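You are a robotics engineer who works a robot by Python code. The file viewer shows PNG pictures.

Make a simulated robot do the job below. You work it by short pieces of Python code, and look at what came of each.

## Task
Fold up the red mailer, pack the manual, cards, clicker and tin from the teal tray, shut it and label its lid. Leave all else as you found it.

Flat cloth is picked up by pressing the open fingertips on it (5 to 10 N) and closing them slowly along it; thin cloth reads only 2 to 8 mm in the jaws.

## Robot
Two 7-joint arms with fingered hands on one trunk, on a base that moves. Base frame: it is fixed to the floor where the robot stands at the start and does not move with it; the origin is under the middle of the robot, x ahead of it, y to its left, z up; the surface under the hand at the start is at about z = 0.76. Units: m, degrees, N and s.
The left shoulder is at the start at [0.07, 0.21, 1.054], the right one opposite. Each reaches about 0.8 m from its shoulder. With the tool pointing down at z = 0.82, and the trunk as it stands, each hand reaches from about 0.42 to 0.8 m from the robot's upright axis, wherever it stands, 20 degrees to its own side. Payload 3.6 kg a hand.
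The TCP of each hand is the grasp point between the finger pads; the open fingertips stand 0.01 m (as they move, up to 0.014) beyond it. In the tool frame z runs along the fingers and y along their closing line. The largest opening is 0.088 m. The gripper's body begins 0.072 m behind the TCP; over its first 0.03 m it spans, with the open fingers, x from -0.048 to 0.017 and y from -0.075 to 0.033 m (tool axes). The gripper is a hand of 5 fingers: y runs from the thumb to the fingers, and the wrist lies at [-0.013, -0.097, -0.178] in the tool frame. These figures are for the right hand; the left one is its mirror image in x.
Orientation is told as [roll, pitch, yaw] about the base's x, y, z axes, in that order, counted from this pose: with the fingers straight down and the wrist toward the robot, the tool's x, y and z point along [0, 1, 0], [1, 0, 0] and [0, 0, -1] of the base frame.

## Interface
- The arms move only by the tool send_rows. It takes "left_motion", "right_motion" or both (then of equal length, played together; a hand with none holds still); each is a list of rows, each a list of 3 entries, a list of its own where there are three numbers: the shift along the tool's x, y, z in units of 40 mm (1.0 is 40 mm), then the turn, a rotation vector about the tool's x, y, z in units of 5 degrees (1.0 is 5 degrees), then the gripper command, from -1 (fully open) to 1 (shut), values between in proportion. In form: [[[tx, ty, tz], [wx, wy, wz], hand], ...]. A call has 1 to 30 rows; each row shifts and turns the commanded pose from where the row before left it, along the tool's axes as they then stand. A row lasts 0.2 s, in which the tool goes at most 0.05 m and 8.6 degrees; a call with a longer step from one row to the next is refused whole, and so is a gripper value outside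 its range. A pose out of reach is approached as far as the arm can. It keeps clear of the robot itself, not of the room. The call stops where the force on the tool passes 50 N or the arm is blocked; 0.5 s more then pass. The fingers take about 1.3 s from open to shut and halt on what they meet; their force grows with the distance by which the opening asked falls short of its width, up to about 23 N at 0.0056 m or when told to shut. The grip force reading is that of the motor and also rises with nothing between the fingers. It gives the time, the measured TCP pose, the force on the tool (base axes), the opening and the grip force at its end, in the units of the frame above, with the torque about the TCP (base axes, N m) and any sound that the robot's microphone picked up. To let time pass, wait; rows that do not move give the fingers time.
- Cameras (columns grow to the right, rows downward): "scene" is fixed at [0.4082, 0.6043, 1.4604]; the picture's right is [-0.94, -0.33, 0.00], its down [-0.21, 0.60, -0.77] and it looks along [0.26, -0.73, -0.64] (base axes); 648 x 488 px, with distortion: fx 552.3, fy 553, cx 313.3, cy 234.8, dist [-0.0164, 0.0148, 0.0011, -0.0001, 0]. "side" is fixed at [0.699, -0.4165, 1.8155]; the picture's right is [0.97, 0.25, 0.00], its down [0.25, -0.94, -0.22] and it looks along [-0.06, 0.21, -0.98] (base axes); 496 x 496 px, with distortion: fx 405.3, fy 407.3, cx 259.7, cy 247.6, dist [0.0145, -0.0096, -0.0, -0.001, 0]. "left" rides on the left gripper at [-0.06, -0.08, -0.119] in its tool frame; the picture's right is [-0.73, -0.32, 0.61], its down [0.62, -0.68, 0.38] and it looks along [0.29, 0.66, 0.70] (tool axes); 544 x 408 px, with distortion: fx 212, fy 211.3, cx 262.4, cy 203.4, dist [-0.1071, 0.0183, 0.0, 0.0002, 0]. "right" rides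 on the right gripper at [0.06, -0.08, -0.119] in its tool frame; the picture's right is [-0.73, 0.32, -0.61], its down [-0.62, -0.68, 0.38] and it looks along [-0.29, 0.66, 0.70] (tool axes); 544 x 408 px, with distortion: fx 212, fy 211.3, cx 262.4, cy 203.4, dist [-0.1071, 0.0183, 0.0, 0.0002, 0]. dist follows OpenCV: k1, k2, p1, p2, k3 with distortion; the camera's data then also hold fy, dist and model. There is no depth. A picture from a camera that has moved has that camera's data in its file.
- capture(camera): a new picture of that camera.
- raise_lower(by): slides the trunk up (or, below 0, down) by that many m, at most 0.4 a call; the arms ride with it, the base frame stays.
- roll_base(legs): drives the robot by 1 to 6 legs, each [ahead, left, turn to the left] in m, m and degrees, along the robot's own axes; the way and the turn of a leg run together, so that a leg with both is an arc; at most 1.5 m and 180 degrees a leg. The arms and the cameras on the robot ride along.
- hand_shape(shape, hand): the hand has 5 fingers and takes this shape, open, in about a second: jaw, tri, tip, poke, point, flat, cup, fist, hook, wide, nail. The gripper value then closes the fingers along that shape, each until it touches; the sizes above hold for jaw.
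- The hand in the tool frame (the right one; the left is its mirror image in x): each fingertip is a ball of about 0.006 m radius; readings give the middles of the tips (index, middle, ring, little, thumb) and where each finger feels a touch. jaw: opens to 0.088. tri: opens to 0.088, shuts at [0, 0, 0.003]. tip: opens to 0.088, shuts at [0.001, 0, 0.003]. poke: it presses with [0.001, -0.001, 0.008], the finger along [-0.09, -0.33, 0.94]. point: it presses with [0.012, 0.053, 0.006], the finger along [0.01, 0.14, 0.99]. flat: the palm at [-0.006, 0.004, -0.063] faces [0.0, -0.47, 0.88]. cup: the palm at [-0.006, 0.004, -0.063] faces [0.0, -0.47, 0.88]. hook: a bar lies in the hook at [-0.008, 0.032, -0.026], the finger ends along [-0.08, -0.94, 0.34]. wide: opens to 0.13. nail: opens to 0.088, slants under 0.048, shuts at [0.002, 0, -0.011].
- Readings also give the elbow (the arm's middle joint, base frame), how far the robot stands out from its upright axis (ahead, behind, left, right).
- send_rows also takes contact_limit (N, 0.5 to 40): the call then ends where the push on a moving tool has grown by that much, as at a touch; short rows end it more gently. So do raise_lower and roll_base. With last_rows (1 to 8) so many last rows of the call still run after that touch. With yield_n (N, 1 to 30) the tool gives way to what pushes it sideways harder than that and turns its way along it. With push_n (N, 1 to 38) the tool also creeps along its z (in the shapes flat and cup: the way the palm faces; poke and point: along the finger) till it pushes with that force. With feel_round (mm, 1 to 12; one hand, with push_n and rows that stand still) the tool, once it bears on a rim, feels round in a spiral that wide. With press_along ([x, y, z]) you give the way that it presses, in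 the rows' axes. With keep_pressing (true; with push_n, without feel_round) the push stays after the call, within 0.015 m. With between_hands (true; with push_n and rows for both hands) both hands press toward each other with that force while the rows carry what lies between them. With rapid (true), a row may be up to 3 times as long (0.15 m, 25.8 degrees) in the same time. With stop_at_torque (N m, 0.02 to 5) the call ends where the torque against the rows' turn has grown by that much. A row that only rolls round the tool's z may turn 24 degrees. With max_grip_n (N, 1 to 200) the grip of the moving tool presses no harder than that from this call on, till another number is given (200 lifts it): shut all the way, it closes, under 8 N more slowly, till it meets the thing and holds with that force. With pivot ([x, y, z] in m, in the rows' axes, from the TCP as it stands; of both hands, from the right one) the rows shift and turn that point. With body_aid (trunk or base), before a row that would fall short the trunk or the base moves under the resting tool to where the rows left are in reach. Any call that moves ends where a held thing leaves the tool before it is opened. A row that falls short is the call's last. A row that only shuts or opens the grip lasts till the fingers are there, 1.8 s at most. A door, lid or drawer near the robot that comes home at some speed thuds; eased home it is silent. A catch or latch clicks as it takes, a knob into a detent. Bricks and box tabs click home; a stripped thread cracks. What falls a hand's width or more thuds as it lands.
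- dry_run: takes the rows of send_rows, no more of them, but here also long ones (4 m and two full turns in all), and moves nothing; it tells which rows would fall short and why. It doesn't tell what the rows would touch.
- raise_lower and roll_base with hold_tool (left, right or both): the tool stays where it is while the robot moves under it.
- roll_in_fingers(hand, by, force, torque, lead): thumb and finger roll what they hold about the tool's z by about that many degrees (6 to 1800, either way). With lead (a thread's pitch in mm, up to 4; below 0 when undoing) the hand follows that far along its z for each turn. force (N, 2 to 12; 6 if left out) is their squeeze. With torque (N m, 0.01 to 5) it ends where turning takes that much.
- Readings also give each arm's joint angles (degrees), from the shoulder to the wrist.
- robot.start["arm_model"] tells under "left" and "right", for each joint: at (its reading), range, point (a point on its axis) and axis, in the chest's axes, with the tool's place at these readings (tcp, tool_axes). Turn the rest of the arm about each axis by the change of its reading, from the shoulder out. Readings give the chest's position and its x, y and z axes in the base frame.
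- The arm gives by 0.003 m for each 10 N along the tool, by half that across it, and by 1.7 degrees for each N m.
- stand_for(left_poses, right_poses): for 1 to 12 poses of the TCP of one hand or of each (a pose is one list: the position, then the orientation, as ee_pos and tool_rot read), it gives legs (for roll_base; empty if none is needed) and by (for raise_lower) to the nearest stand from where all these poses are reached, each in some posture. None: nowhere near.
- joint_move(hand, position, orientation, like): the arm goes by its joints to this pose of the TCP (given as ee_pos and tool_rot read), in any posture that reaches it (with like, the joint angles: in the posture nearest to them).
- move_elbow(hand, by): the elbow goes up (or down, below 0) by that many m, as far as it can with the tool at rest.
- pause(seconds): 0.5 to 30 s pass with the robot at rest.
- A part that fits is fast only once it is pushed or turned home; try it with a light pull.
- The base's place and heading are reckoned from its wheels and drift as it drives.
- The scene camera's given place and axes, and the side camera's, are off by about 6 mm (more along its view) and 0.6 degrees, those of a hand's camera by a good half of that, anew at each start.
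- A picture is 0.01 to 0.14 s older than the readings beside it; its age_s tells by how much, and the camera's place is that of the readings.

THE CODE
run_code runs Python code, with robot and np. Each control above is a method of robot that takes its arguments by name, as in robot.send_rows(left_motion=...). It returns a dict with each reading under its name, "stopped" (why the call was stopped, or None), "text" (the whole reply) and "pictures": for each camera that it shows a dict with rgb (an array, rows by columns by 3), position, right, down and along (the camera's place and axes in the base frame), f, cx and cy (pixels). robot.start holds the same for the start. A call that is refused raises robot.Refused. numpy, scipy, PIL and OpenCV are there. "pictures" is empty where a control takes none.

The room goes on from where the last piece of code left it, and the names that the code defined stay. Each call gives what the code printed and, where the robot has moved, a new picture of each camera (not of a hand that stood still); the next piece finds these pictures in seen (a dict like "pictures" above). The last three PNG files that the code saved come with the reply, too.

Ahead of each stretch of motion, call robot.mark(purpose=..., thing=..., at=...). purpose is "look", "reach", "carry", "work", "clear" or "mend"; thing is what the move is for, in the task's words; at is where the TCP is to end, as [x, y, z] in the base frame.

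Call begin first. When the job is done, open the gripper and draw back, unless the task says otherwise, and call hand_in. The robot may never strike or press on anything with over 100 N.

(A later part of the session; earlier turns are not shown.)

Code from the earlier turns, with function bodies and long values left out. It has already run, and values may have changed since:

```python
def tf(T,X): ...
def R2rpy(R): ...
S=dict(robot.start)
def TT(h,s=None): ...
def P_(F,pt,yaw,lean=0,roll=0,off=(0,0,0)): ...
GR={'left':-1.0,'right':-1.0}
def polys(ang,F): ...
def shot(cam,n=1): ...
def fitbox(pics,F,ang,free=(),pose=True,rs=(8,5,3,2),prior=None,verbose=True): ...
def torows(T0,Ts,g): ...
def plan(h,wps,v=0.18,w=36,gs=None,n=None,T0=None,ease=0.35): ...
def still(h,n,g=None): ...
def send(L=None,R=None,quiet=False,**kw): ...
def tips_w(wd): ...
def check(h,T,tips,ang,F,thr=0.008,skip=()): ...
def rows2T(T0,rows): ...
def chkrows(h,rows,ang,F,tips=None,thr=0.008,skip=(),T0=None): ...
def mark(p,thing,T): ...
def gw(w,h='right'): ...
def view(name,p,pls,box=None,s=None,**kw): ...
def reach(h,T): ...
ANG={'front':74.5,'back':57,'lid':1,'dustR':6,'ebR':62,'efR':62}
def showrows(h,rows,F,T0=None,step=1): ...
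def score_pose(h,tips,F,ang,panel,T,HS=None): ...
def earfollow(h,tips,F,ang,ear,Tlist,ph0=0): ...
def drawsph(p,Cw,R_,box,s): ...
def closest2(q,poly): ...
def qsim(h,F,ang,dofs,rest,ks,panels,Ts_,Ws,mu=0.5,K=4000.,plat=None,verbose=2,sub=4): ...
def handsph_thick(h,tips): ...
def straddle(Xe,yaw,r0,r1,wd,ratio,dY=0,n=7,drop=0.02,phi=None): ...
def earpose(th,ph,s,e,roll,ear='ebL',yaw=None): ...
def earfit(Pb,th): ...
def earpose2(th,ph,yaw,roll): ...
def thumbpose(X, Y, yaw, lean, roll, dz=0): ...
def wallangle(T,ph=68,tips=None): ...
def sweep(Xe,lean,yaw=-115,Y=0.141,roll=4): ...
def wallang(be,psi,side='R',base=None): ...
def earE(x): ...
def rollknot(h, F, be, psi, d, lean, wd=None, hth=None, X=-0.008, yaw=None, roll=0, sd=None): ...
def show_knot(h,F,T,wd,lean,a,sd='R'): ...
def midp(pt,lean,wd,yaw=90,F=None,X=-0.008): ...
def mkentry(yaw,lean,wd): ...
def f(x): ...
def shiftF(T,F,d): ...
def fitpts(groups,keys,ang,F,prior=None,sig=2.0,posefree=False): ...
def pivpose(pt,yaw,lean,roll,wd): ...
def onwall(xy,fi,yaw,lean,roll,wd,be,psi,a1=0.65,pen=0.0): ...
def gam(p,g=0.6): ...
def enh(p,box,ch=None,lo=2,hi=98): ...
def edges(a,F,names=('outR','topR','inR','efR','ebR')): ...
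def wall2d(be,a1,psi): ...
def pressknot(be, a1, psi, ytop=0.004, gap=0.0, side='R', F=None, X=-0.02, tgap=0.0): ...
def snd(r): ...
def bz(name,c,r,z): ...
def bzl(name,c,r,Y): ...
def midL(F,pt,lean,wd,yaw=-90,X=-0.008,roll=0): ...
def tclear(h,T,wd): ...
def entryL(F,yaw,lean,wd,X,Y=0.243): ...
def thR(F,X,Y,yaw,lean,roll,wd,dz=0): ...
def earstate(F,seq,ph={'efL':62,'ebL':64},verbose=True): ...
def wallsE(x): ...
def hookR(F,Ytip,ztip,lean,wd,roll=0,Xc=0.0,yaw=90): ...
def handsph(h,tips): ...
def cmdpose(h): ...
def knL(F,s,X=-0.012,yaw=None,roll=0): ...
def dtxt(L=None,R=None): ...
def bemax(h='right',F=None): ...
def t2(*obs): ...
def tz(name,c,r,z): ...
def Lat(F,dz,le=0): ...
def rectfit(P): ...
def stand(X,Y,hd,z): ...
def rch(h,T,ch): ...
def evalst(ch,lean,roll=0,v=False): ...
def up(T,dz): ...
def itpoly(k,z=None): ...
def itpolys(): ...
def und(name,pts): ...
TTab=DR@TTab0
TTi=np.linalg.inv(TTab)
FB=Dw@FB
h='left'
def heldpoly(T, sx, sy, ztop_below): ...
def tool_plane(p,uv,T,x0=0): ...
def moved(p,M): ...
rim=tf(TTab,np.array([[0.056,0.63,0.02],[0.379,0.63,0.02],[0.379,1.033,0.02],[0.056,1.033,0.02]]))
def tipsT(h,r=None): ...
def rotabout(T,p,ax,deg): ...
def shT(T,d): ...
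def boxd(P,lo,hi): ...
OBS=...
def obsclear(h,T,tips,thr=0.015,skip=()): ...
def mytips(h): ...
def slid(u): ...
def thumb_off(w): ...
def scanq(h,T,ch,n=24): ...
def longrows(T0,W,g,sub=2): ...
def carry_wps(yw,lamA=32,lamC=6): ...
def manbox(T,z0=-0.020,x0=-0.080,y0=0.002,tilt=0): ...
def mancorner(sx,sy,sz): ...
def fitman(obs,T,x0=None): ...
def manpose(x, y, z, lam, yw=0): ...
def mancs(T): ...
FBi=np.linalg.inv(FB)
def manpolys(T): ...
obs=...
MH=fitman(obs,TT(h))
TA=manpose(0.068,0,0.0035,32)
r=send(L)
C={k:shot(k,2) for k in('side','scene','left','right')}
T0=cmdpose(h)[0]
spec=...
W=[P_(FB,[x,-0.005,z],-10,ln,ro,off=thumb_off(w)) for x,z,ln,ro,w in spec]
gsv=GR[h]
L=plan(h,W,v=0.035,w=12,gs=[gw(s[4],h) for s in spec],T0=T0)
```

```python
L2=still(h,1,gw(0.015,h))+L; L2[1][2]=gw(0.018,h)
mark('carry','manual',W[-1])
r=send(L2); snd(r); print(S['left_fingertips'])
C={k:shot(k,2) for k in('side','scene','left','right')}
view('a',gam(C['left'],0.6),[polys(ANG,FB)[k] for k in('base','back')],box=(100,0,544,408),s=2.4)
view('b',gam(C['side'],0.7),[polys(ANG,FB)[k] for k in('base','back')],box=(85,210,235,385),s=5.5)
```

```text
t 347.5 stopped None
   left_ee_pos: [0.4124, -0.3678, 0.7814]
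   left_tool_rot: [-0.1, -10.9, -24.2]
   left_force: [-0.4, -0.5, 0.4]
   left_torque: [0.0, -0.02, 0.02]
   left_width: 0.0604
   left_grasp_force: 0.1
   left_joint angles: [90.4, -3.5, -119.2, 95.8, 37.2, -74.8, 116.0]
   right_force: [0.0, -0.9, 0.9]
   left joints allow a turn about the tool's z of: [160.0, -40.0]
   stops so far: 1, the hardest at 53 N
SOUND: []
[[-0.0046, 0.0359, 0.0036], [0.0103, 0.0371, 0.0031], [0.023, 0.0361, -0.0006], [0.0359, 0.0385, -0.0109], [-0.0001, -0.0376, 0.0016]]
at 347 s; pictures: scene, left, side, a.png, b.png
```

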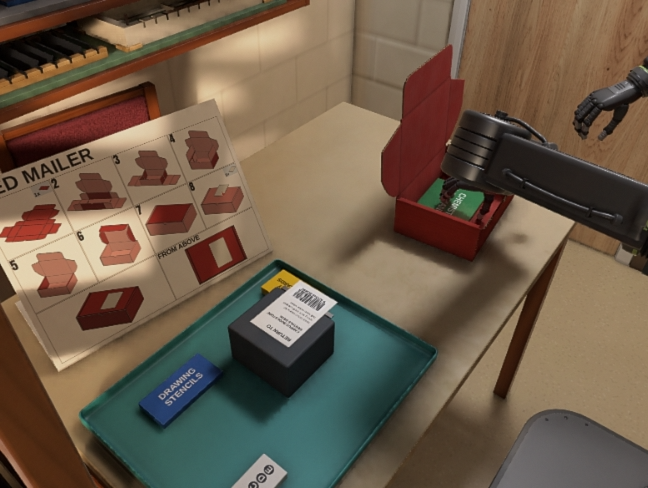

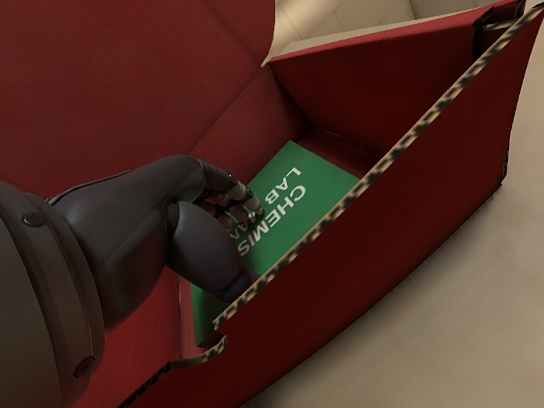

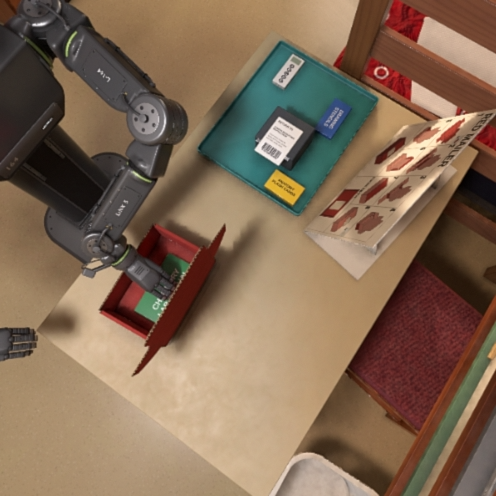

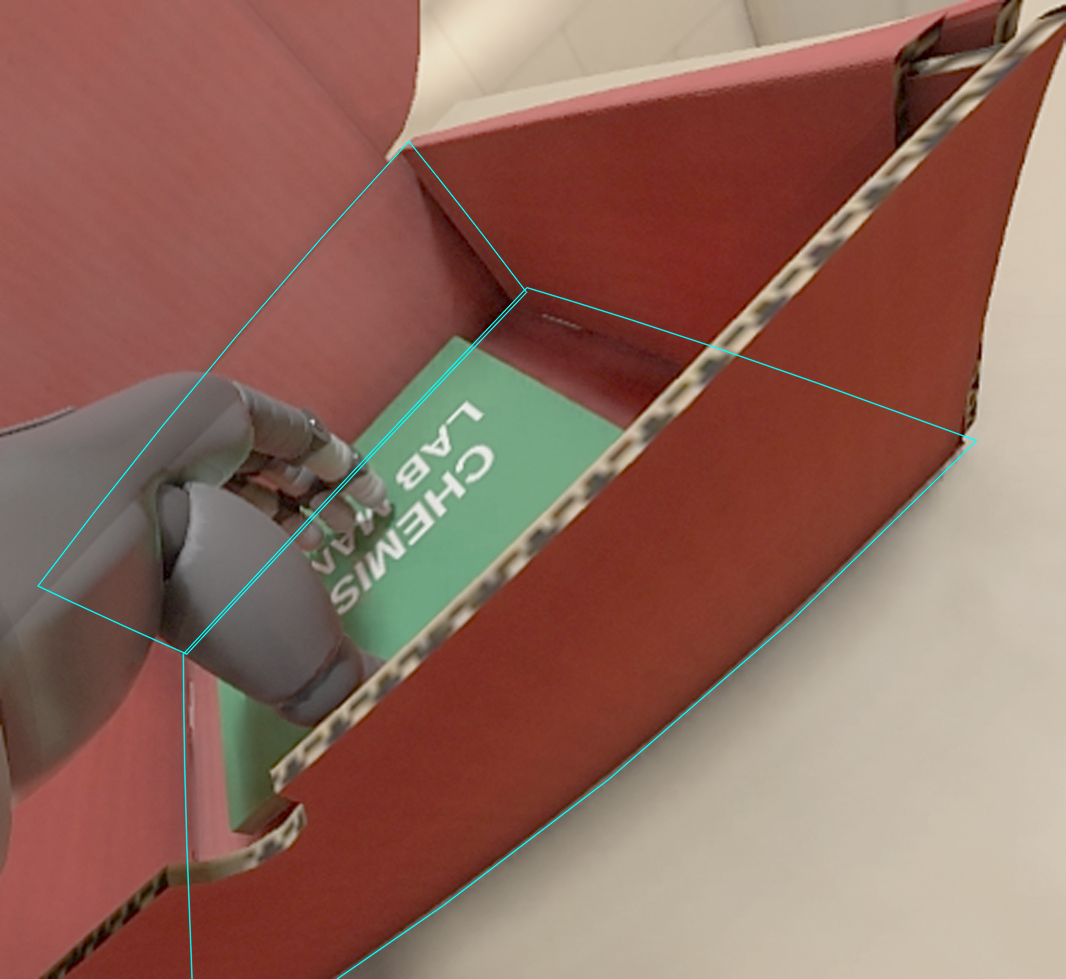

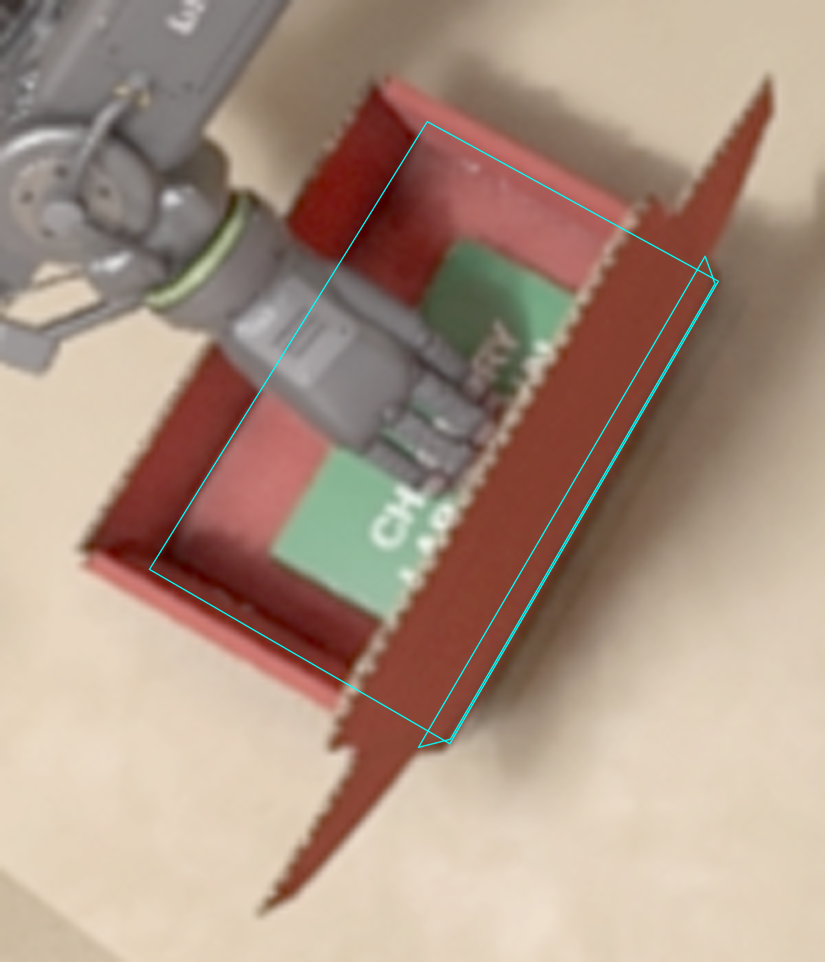

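```python
OBS.pop('manual',None); OBS['lip']=([0.185,0.710,0.070],[0.288,0.722,0.079])
FB,ANG=fitbox([C[k] for k in('side','scene','right')],FB,ANG,free=['back','front'],rs=(5,3,2)); FBi=np.linalg.inv(FB)
for ro in (0,8,15):
  for Y in (0.668,0.660):
    Tg=P_(TTab,[0.3086,Y,0.0115],-1.5,0.5,ro); print(ro,Y,obsclear(h,Tg,tips_w(0.108),0.03,('floor',)),obsclear(h,Tg,tips_w(0.095),0.03,('floor','rimF','rimR','card')))
Tg=P_(TTab,[0.3086,0.662,0.0115],-1.5,0.5,8); print(tf(TTi@Tg,[0,0,-0.1]))
```

```text
fit n [214, 206, 197] mad 0.52 pos [ 0.4275 -0.3587  0.7625] yaw -14.57 {'front': 85.0, 'back': 86.7, 'lid': 0.0, 'dustR': 4.0, 'ebR': 90.0, 'efR': 90.0, 'efL': 90.0, 'ebL': 90.0, 'outR': 90.0, 'topR': 90.0, 'inR': 90.0, 'outL': 90.0, 'topL': 90.0, 'inL': 90.0, 'dustL': 0.0}
0 0.668 {'disp': ('palm', 17), 'label': ('thumbP', 11), 'rimF': ('middle', 3), 'rimR': ('index', 25), 'lip': ('palm', 15)} {'disp': ('palm', 17), 'label': ('thumbP', 11), 'lip': ('palm', 15)}
0 0.66 {'disp': ('palm', 23), 'label': ('palm', 17), 'rimF': ('middle', 3), 'rimR': ('index', 17), 'lip': ('palm', 18)} {'disp': ('palm', 23), 'label': ('palm', 17), 'lip': ('palm', 18)}
8 0.668 {'disp': ('palm', 28), 'label': ('thumbP', 19), 'rimF': ('middle', 3), 'rimR': ('index', 23), 'lip': ('palm', 23)} {'disp': ('palm', 28), 'label': ('thumbP', 19), 'lip': ('palm', 23)}
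8 0.66 {'label': ('palm', 22), 'rimF': ('middle', 3), 'rimR': ('index', 15), 'lip': ('palm', 28)} {'label': ('palm', 22), 'lip': ('palm', 28)}
15 0.668 {'label': ('palm', 24), 'rimF': ('middle', 3), 'rimR': ('index', 21)} {'label': ('palm', 24)}
15 0.66 {'label': ('palm', 27), 'rimF': ('middle', 3), 'rimR': ('index', 13)} {'label': ('palm', 27)}
[0.3074 0.6481 0.1105]
at 347 s; pictures: none, as the robot has not moved
```

```python
T0=cmdpose(h)[0]
Tg=P_(TTab,[0.3070,0.666,0.0112],-1.5,0.5,6)
go=gw(0.109,h)
W=[P_(FB,[-0.016,-0.004,0.06],-9,7),P_(FB,[-0.005,0.03,0.115],-8,3),P_(FB,[0.01,0.20,0.125],-7,1),P_(TTab,[0.28,0.61,0.105],-1.5,0.5,5),up(Tg,0.055)]
L=plan(h,W,v=[0.12,0.16,0.22,0.22,0.14],gs=[GR[h],GR[h],gw(0.085,h),go,go],T0=T0)
print(len(L),dtxt(L+torows(W[-1],[Tg],go))); chkrows(h,L,ANG,FB,thr=0.012,skip=('base',),T0=T0)
for T,row in zip(rows2T(T0,L),L):
    o=obsclear(h,T,tips_w((1-row[2])/2*0.13),0.02,('floor',))
    if o: print(o)
```

```text
16 every row is in reach
{'label': ('thumb', 19)}
{'label': ('thumb', 15)}
at 347 s; pictures: scene, side
```

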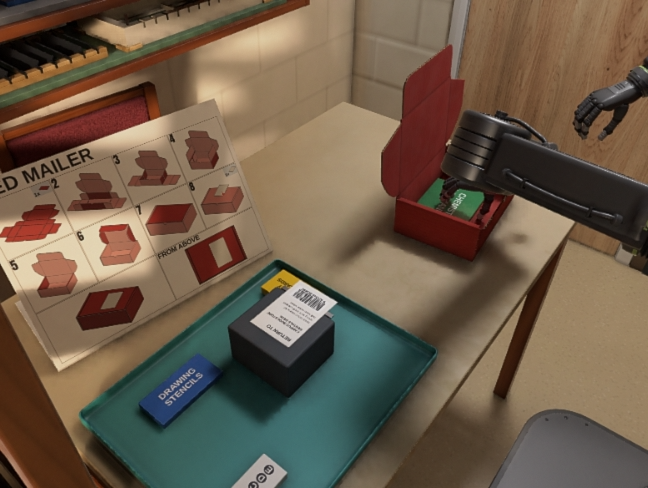

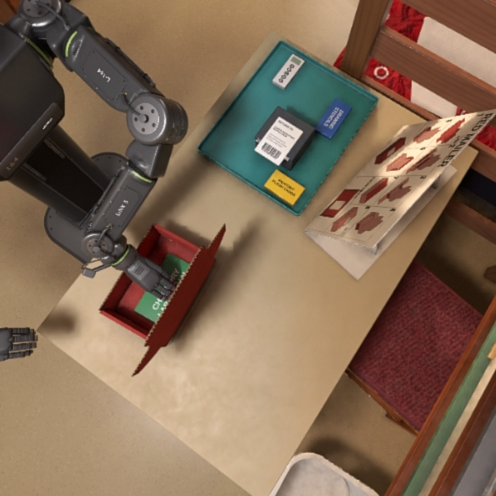

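```python
W[-1]=shT(Tg,[0,-0.010,0.045])
L=plan(h,W,v=[0.12,0.16,0.22,0.22,0.14],gs=[GR[h],GR[h],gw(0.085,h),go,go],T0=T0)
mark('reach','cards',Tg)
r=send(L); snd(r)
lf=shot('left',3); view('a',gam(lf,0.7),[rim]+[itpoly('cards')],box=(150,100,420,380),s=3.6)
sc=shot('scene',3); view('b',gam(sc,0.7),[rim]+[itpoly('cards')],box=(200,200,400,380),s=5)
```

```text
t 351.6 stopped None
   left_ee_pos: [0.6591, -0.0342, 0.8177]
   left_tool_rot: [6.0, -0.9, -21.7]
   left_force: [0.0, 0.2, -1.1]
   left_torque: [0.02, 0.02, 0.03]
   left_width: 0.1096
   left_grasp_force: 0.1
   left_joint angles: [101.8, 49.9, -124.4, 93.9, 55.9, -43.5, 61.6]
   right_force: [-0.7, -0.3, -1.2]
   left joints allow a turn about the tool's z of: [20.0, -90.0]
   stops so far: 1, the hardest at 53 N
SOUND: []
at 352 s; pictures: scene, left, side, a.png, b.png
```

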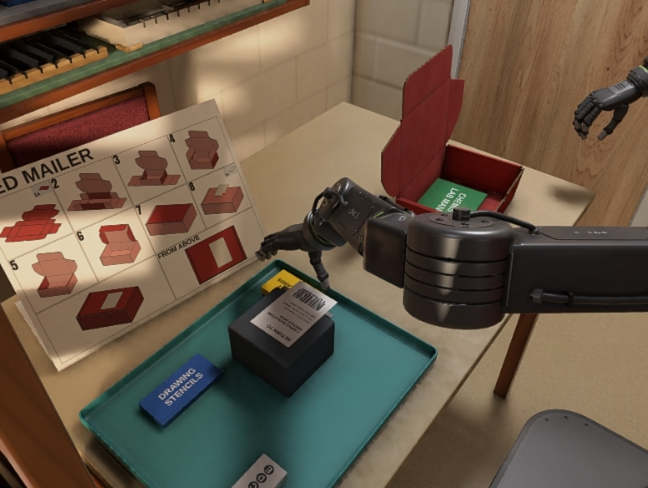

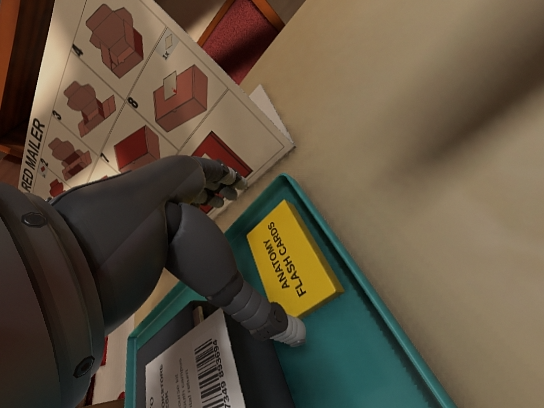

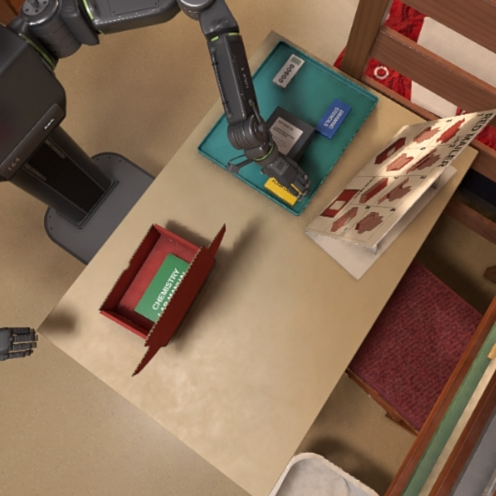

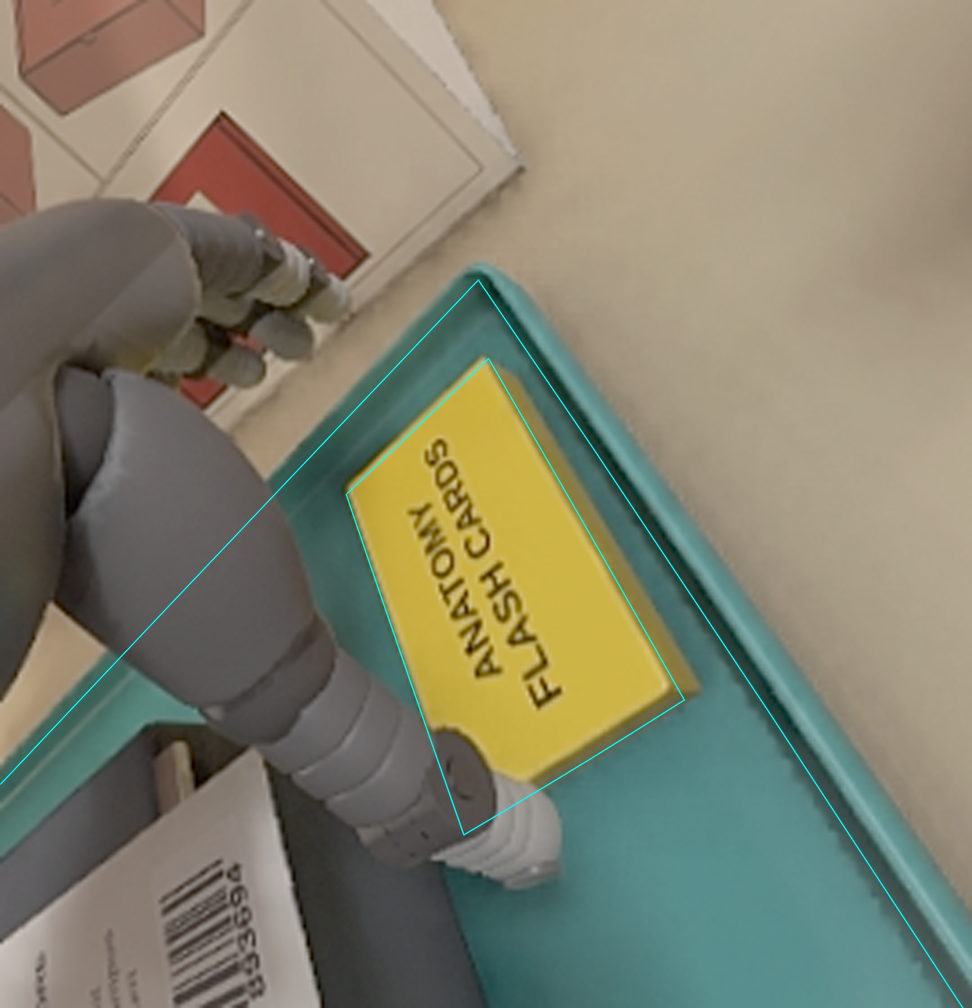

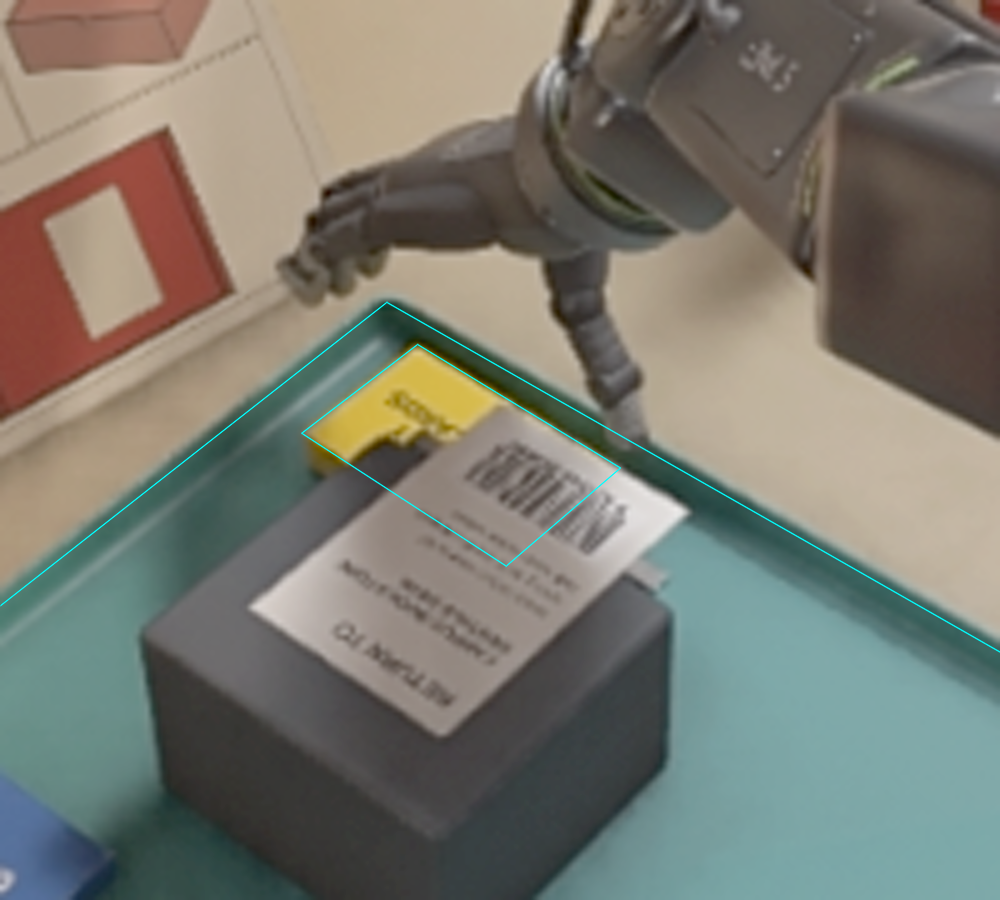

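```python
print([tz('a',*uv,0.02) for uv in [(487,357),(672,686),(346,487)]])
Tg=P_(TTab,[0.3098,0.667,0.0108],-1.5,0.5,6)
T0=cmdpose(h)[0]
L=plan(h,[up(Tg,0.018),Tg],v=[0.08,0.05],T0=T0)+still(h,1)+still(h,1,gw(0.078,h))
r=send(L,max_grip_n=15); snd(r); tipsT(h,r); print(S['left_fingertips'])
```

```text
[array([0.356 , 0.6399, 0.02  ]), array([0.2635, 0.6429, 0.02  ]), array([0.3588, 0.698 , 0.02  ])]
t 354.4 stopped None
   left_ee_pos: [0.6621, -0.0255, 0.7725]
   left_tool_rot: [6.1, 0.0, -21.7]
   left_force: [-1.5, 0.6, 3.5]
   left_mean force: [-0.23, 0.18, 1.59]
   left_torque: [0.0, 0.11, 0.01]
   left_width: 0.0923
   left_grasp_force: 14.9
   left_touch: [[-0.0054, 0.0491, -0.0083], [0.0092, 0.0481, 0.0017], [0.0237, 0.0475, -0.002], -, [-0.0007, -0.0468, -0.0069]]
   left_joint angles: [95.4, 48.7, -124.1, 89.1, 52.6, -39.5, 62.7]
   right_force: [0.3, 0.0, 0.7]
   left joints allow a turn about the tool's z of: [20.0, -100.0]
   stops so far: 1, the hardest at 53 N
SOUND: []
tips [[0.3612, 0.6607, 0.0119], [0.36, 0.6742, 0.0109], [0.3611, 0.688, 0.0142], [0.3551, 0.7001, 0.0312], [0.2553, 0.6689, 0.0124]] TCP [0.3081 0.6671 0.012 ]
touch [[0.357, 0.6595, 0.0197], [0.3564, 0.6751, 0.0113], [0.3562, 0.6891, 0.0165], None, [0.2612, 0.6669, 0.0188]]
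[[-0.0049, 0.0533, -0.0004], [0.0084, 0.0517, 0.002], [0.0225, 0.0524, 0.0002], [0.0361, 0.0461, -0.0155], [0.0004, -0.0528, -0.0004]]
at 354 s; pictures: scene, left, side
```

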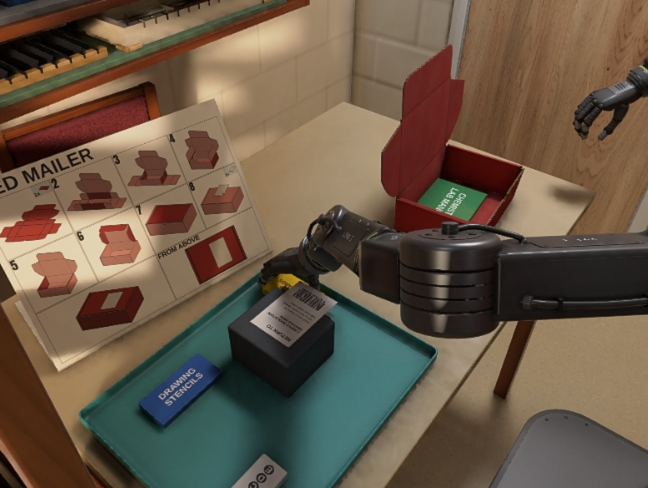

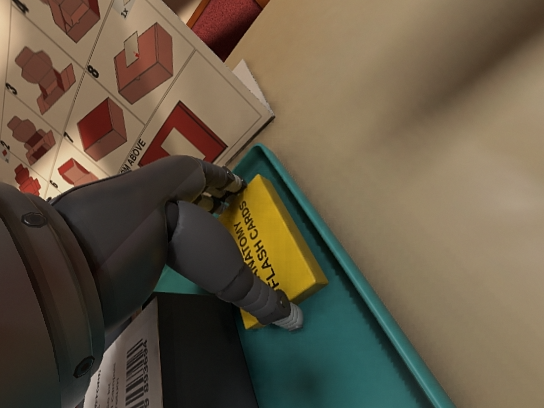

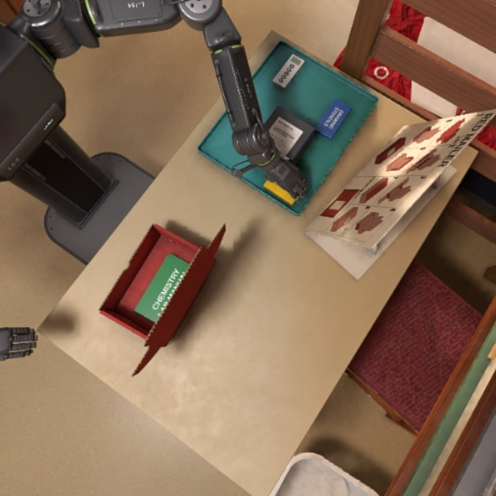

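```python
T0=cmdpose(h)[0]
Tpl=P_(FB,[0.008,-0.050,0.009+0.0085],0,0.5,6)
L=torows(T0,[up(T0,z) for z in(0.002,0.006,0.012,0.019,0.025,0.028)],GR[h])
mark('carry','cards',Tpl)
r=send(L,max_grip_n=15); snd(r); tipsT(h,r); print(S['left_fingertips'],r.get('left_touch'))
```

```text
t 356.0 stopped None
   left_ee_pos: [0.6631, -0.0259, 0.7988]
   left_tool_rot: [6.1, -0.1, -21.7]
   left_force: [0.2, -0.3, 0.0]
   left_torque: [-0.01, -0.03, 0.0]
   left_width: 0.0853
   left_grasp_force: 14.7
   left_touch: [[-0.0062, 0.0476, -0.008], [0.009, 0.0485, 0.0017], [0.0227, 0.0479, -0.0015], -, [-0.0008, -0.0466, -0.0071]]
   left_joint angles: [98.1, 49.8, -123.8, 91.0, 55.0, -41.3, 60.7]
   right_force: [-0.4, 0.2, 0.1]
   left joints allow a turn about the tool's z of: [20.0, -90.0]
   stops so far: 1, the hardest at 53 N
SOUND: []
tips [[0.3623, 0.6607, 0.0383], [0.3614, 0.6762, 0.0377], [0.3624, 0.6892, 0.0413], [0.3561, 0.7, 0.0576], [0.2572, 0.6687, 0.038]] TCP [0.3091 0.6671 0.0383]
touch [[0.3565, 0.6587, 0.0457], [0.3579, 0.6749, 0.0377], [0.3576, 0.6881, 0.0423], None, [0.2625, 0.6668, 0.0452]]
[[-0.0049, 0.0533, -0.0004], [0.0104, 0.052, 0.0018], [0.0238, 0.0526, -0.0004], [0.0361, 0.0461, -0.0155], [0.0002, -0.052, 0.0002]] [[-0.0062, 0.0476, -0.008], [0.009, 0.0485, 0.0017], [0.0227, 0.0479, -0.0015], None, [-0.0008, -0.0466, -0.0071]]
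at 356 s; pictures: scene, left, side
```

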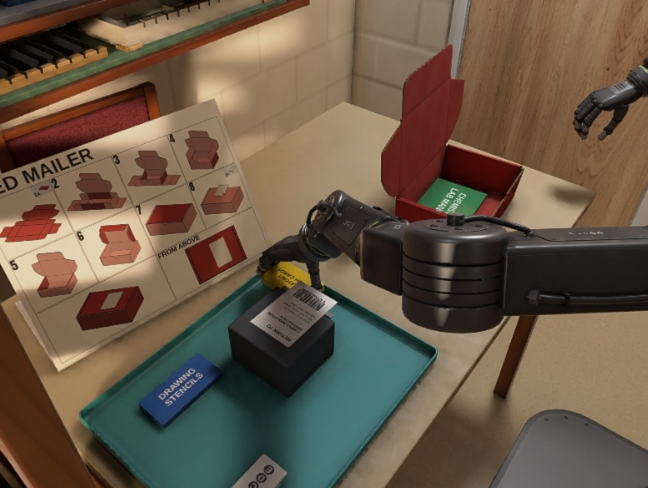

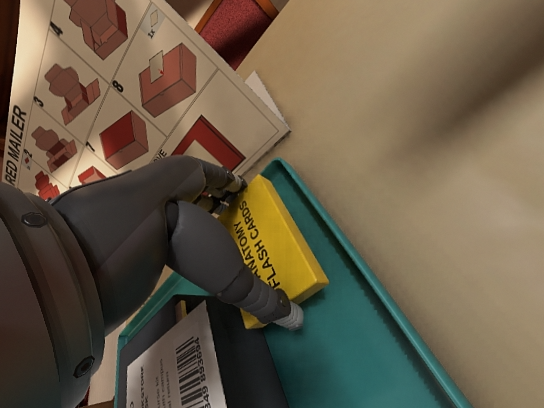

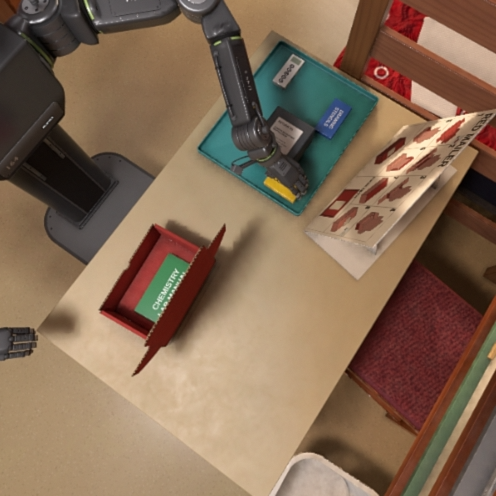

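```python
T0=cmdpose(h)[0]
Tpl=P_(FB,[0.008,-0.056,0.0172],-1,0.2,6)
W=[shT(T0,[0,-0.04,0.012]),P_(TTab,[0.26,0.55,0.095],0,0.3,6),P_(FB,[0.0,0.17,0.118],-1,0.2,6),P_(FB,[0.003,-0.03,0.108],-1,0.2,6),P_(FB,[0.007,-0.055,0.065],-1,0.2,6),up(Tpl,0.012),Tpl]
L=plan(h,W,v=[0.12,0.2,0.22,0.2,0.14,0.12,0.04],T0=T0)
print(len(L),dtxt(L)); chkrows(h,L,ANG,FB,tips=mytips(h),thr=0.012,skip=('base',),T0=T0)
for T in rows2T(T0,L): print((FBi@T)[:3,3].round(3),end='')
```

```text
19 every row is in reach
[0.145 0.374 0.038][0.144 0.356 0.043][0.137 0.332 0.053][0.116 0.305 0.072][0.089 0.275 0.091][0.06  0.244 0.102][0.026 0.211 0.112][0.003 0.178 0.118][-0.004  0.142  0.118][-0.006  0.097  0.117][-0.005  0.051  0.115][-0.001  0.008  0.113][ 0.002 -0.024  0.109][ 0.005 -0.043  0.096][ 0.007 -0.055  0.067][ 0.008 -0.056  0.041][ 0.008 -0.056  0.025][ 0.008 -0.056  0.018][ 0.008 -0.056  0.017]
at 356 s; pictures: scene, side
```

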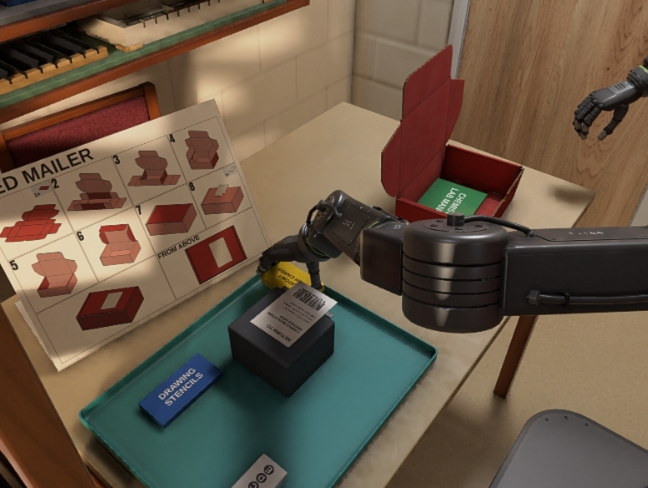

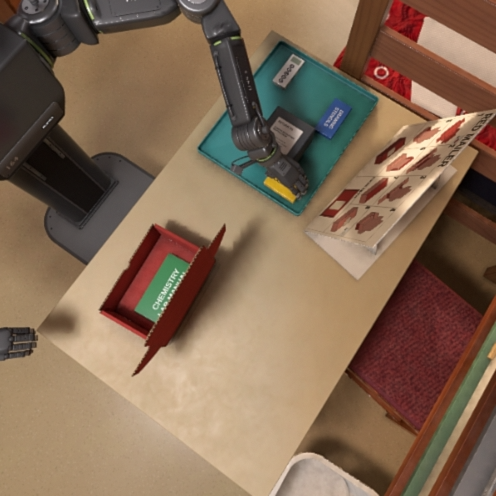

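```python
W[1]=P_(TTab,[0.245,0.57,0.085],0,0.3,6); W[2]=P_(FB,[-0.003,0.205,0.116],-1,0.2,6)
L=plan(h,W,v=[0.12,0.2,0.22,0.2,0.14,0.12,0.04],T0=T0)
print(len(L),dtxt(L)); chkrows(h,L,ANG,FB,tips=mytips(h),thr=0.015,skip=('base',),T0=T0)
r=send(L+still(h,1),max_grip_n=15); snd(r); print((FBi@TT(h))[:3,3].round(4))
C={k:shot(k,2) for k in('side','scene','left','right')}
view('a',gam(C['left'],0.6),[polys(ANG,FB)[k] for k in('base','back')],box=(100,0,544,408),s=2.4)
```

```text
20 every row is in reach
  chk left 16 {'back': ('middleP', 15), 'lid': ('middleP', 15)}
  chk left 17 {'back': ('middleP', 13)}
  chk left 18 {'back': ('middleP', 13), 'table': ('middle', 13)}
  chk left 19 {'back': ('middleP', 13), 'table': ('middle', 12)}
t 360.2 stopped None
   left_ee_pos: [0.4207, -0.4149, 0.7825]
   left_tool_rot: [5.8, -0.3, -15.6]
   left_force: [0.1, 0.2, 4.2]
   left_torque: [0.03, 0.24, -0.01]
   left_width: 0.0853
   left_grasp_force: 15.2
   left_touch: [[-0.0046, 0.0483, -0.0081], [0.0085, 0.0479, 0.0017], [0.0227, 0.0475, -0.002], -, [-0.0009, -0.0465, -0.0067]]
   left_joint angles: [82.9, -14.1, -107.2, 68.8, 50.9, -80.3, 95.7]
   right_force: [-0.2, 1.5, -0.5]
   left joints allow a turn about the tool's z of: [120.0, -10.0]
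   stops so far: 1, the hardest at 53 N
SOUND: []
[ 0.0076 -0.0561  0.02  ]
at 360 s; pictures: scene, left, side, a.png
```

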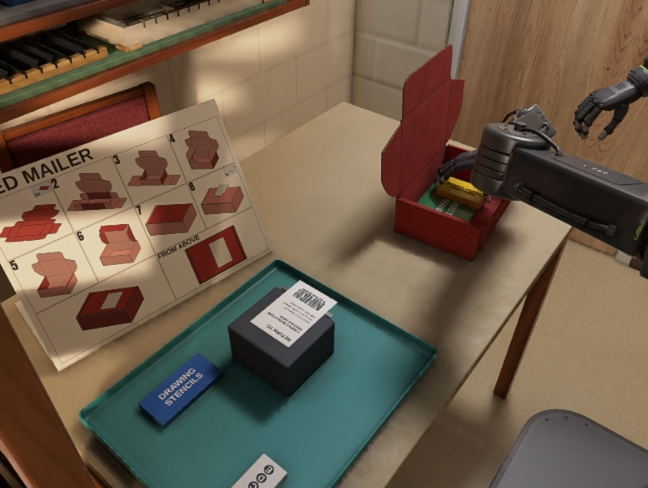

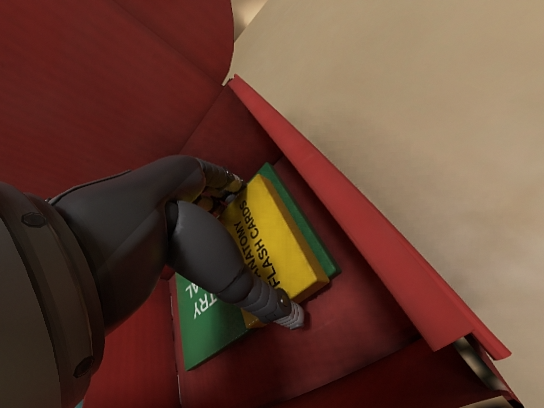

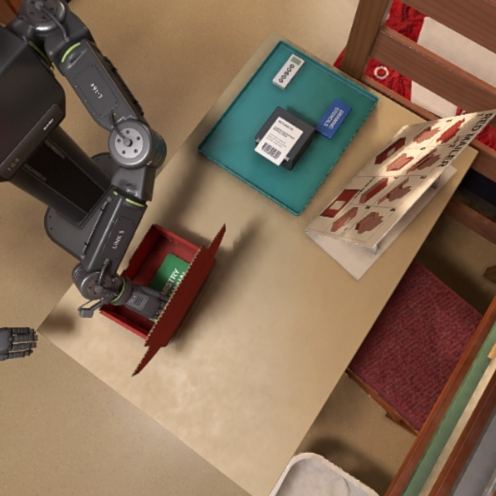

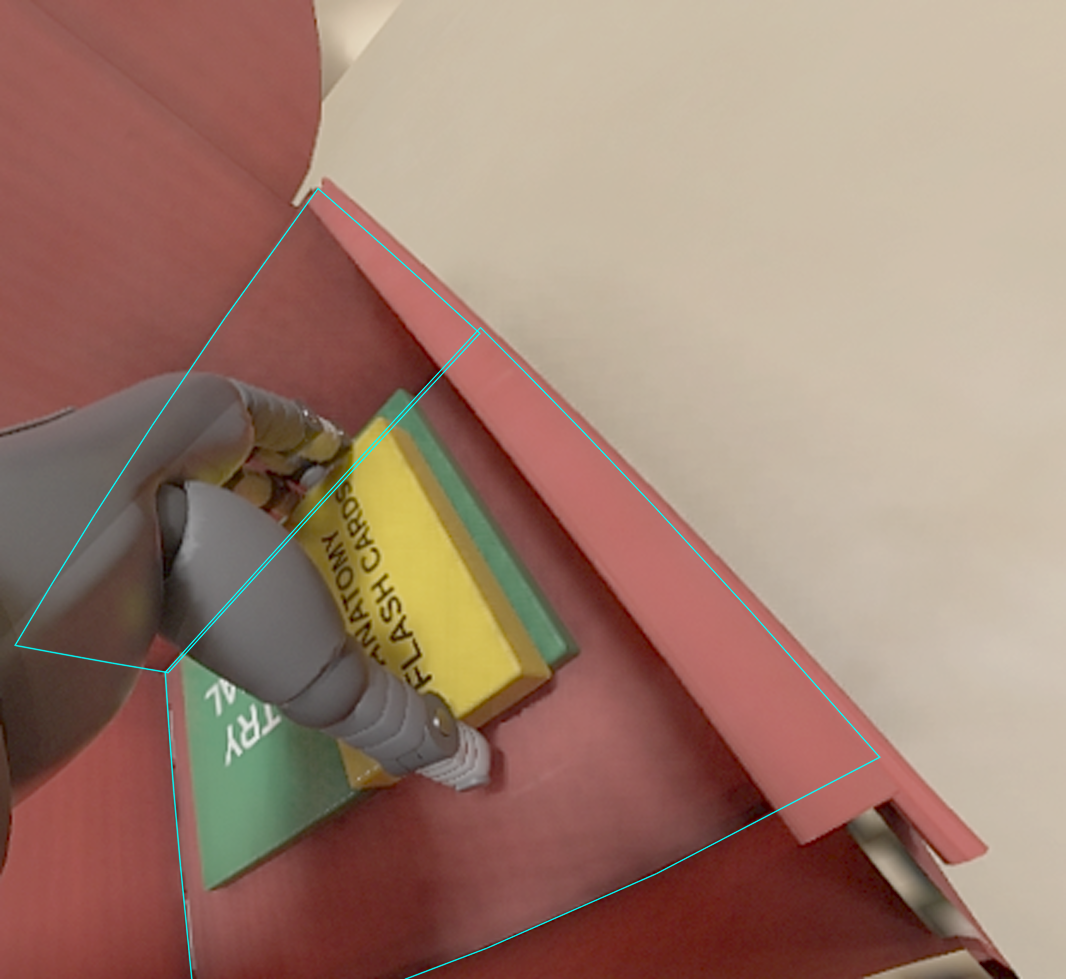

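```python
view('b',gam(C['side'],0.8),[itpoly('clicker'),itpoly('tin'),rim],box=(255,35,385,150),s=8)
T0=cmdpose(h)[0]
Tg=P_(TTab,[0.1235,0.972,0.0135],0.3,0.5,0)
g1=gw(0.105,h); go=gw(0.060,h)
r1=torows(T0,[up(T0,0.001),up(T0,0.002)],[gw(0.096,h),g1])+still(h,1,g1)
Ta=up(T0,0.002); gsv=GR[h]; GR[h]=g1
W=[shT(Ta,[-0.002,0.002,0.04]),P_(FB,[0.0,-0.01,0.115],-3,0,3),P_(FB,[-0.003,0.21,0.13],-5,0,0),P_(TTab,[0.165,0.70,0.135],0,0),P_(TTab,[0.128,0.93,0.085],0.3,0.5),up(Tg,0.035)]
r2=plan(h,W,v=[0.12,0.17,0.23,0.23,0.22,0.13],gs=[g1,gw(0.095,h),gw(0.07,h),go,go,go],T0=Ta); GR[h]=gsv
L=r1+r2; print(len(L),dtxt(L)); chkrows(h,L,ANG,FB,thr=0.008,skip=('base',),T0=T0)
for T,row in zip(rows2T(T0,L),L):
    o=obsclear(h,T,tips_w((1-row[2])/2*0.13),0.025,('floor',))
    if o: print(o)
```

```text
28 every row is in reach
{'clicker': ('thumb', 23)}
at 360 s; pictures: scene, side, b.png
```

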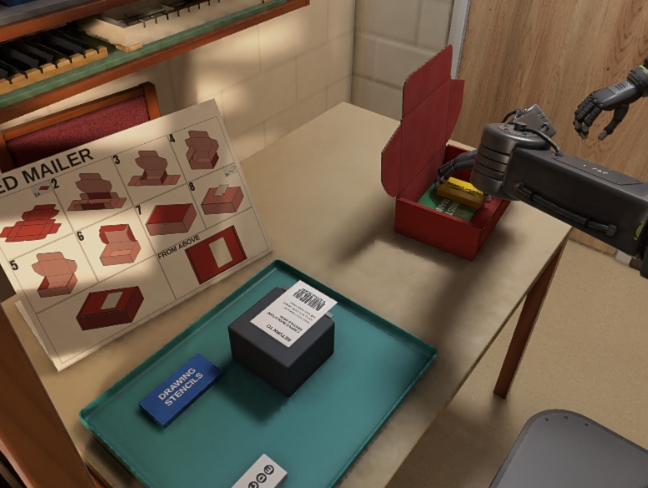

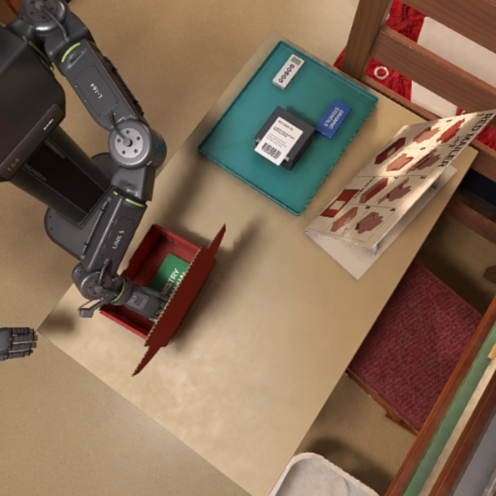

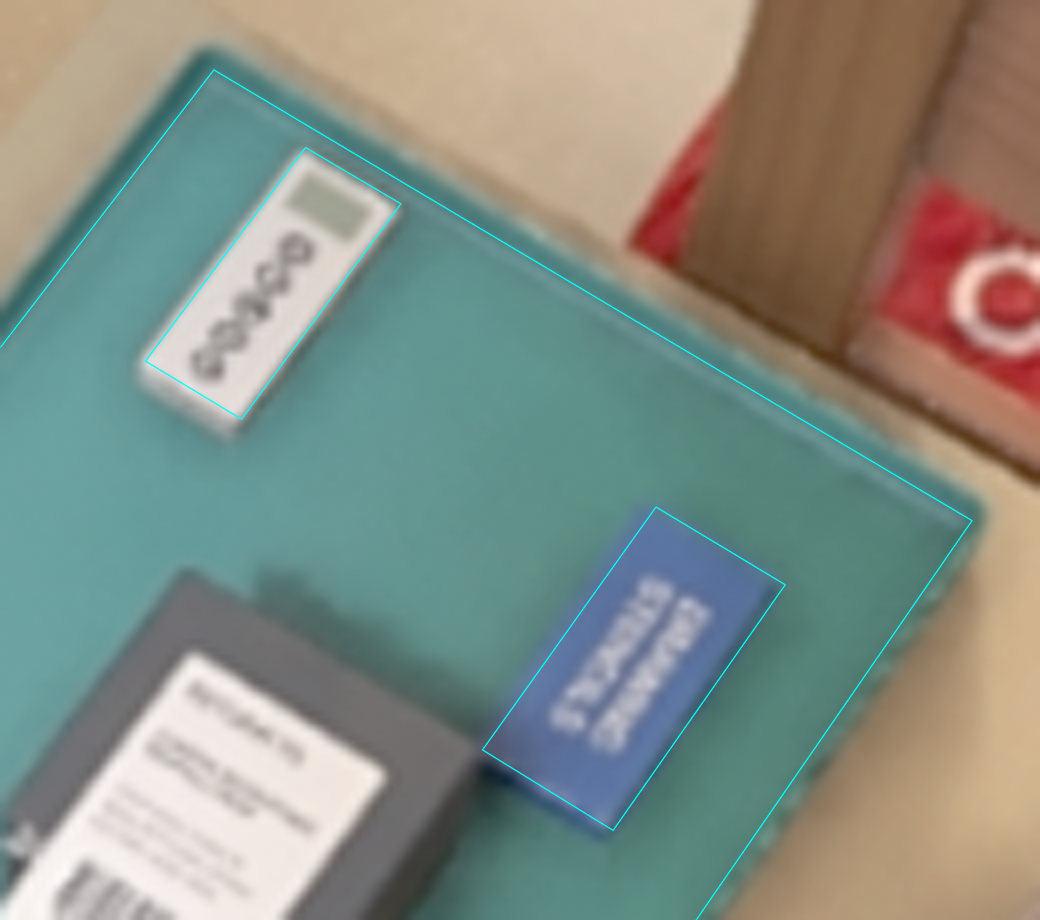

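```python
mark('clear','cards',Ta)
r=send(r1,quiet=True)
mark('reach','clicker',Tg)
r=send(r2); snd(r)
lf=shot('left',3); view('a',gam(lf,0.7),[rim]+[itpoly('clicker')],box=(150,130,420,400),s=3.6)
C={k:shot(k,2) for k in('side','scene','right')}
FB,ANG=fitbox([C[k] for k in('side','scene','right')],FB,ANG,free=['back','front'],rs=(5,3,2)); FBi=np.linalg.inv(FB)
view('b',gam(C['side'],0.7),[polys(ANG,FB)[k] for k in('base','back')],box=(85,210,235,385),s=5.5)
```

```text
t 366.9 stopped None
   left_ee_pos: [0.5944, 0.3236, 0.8104]
   left_tool_rot: [-0.1, -0.5, -19.9]
   left_force: [-0.2, -0.2, -0.6]
   left_torque: [0.02, 0.0, 0.03]
   left_width: 0.0615
   left_grasp_force: 0.1
   left_joint angles: [109.8, 98.3, -124.6, 83.7, 102.0, -38.8, -21.0]
   right_force: [-0.9, 0.8, 0.0]
   left joints allow a turn about the tool's z of: [60.0, -110.0]
   stops so far: 1, the hardest at 53 N
SOUND: []
fit n [234, 287, 261] mad 0.59 pos [ 0.4265 -0.3593  0.7625] yaw -14.82 {'front': 85.9, 'back': 86.4, 'lid': 0.0, 'dustR': 4.0, 'ebR': 90.0, 'efR': 90.0, 'efL': 90.0, 'ebL': 90.0, 'outR': 90.0, 'topR': 90.0, 'inR': 90.0, 'outL': 90.0, 'topL': 90.0, 'inL': 90.0, 'dustL': 0.0}
at 367 s; pictures: scene, left, side, a.png, b.png
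```

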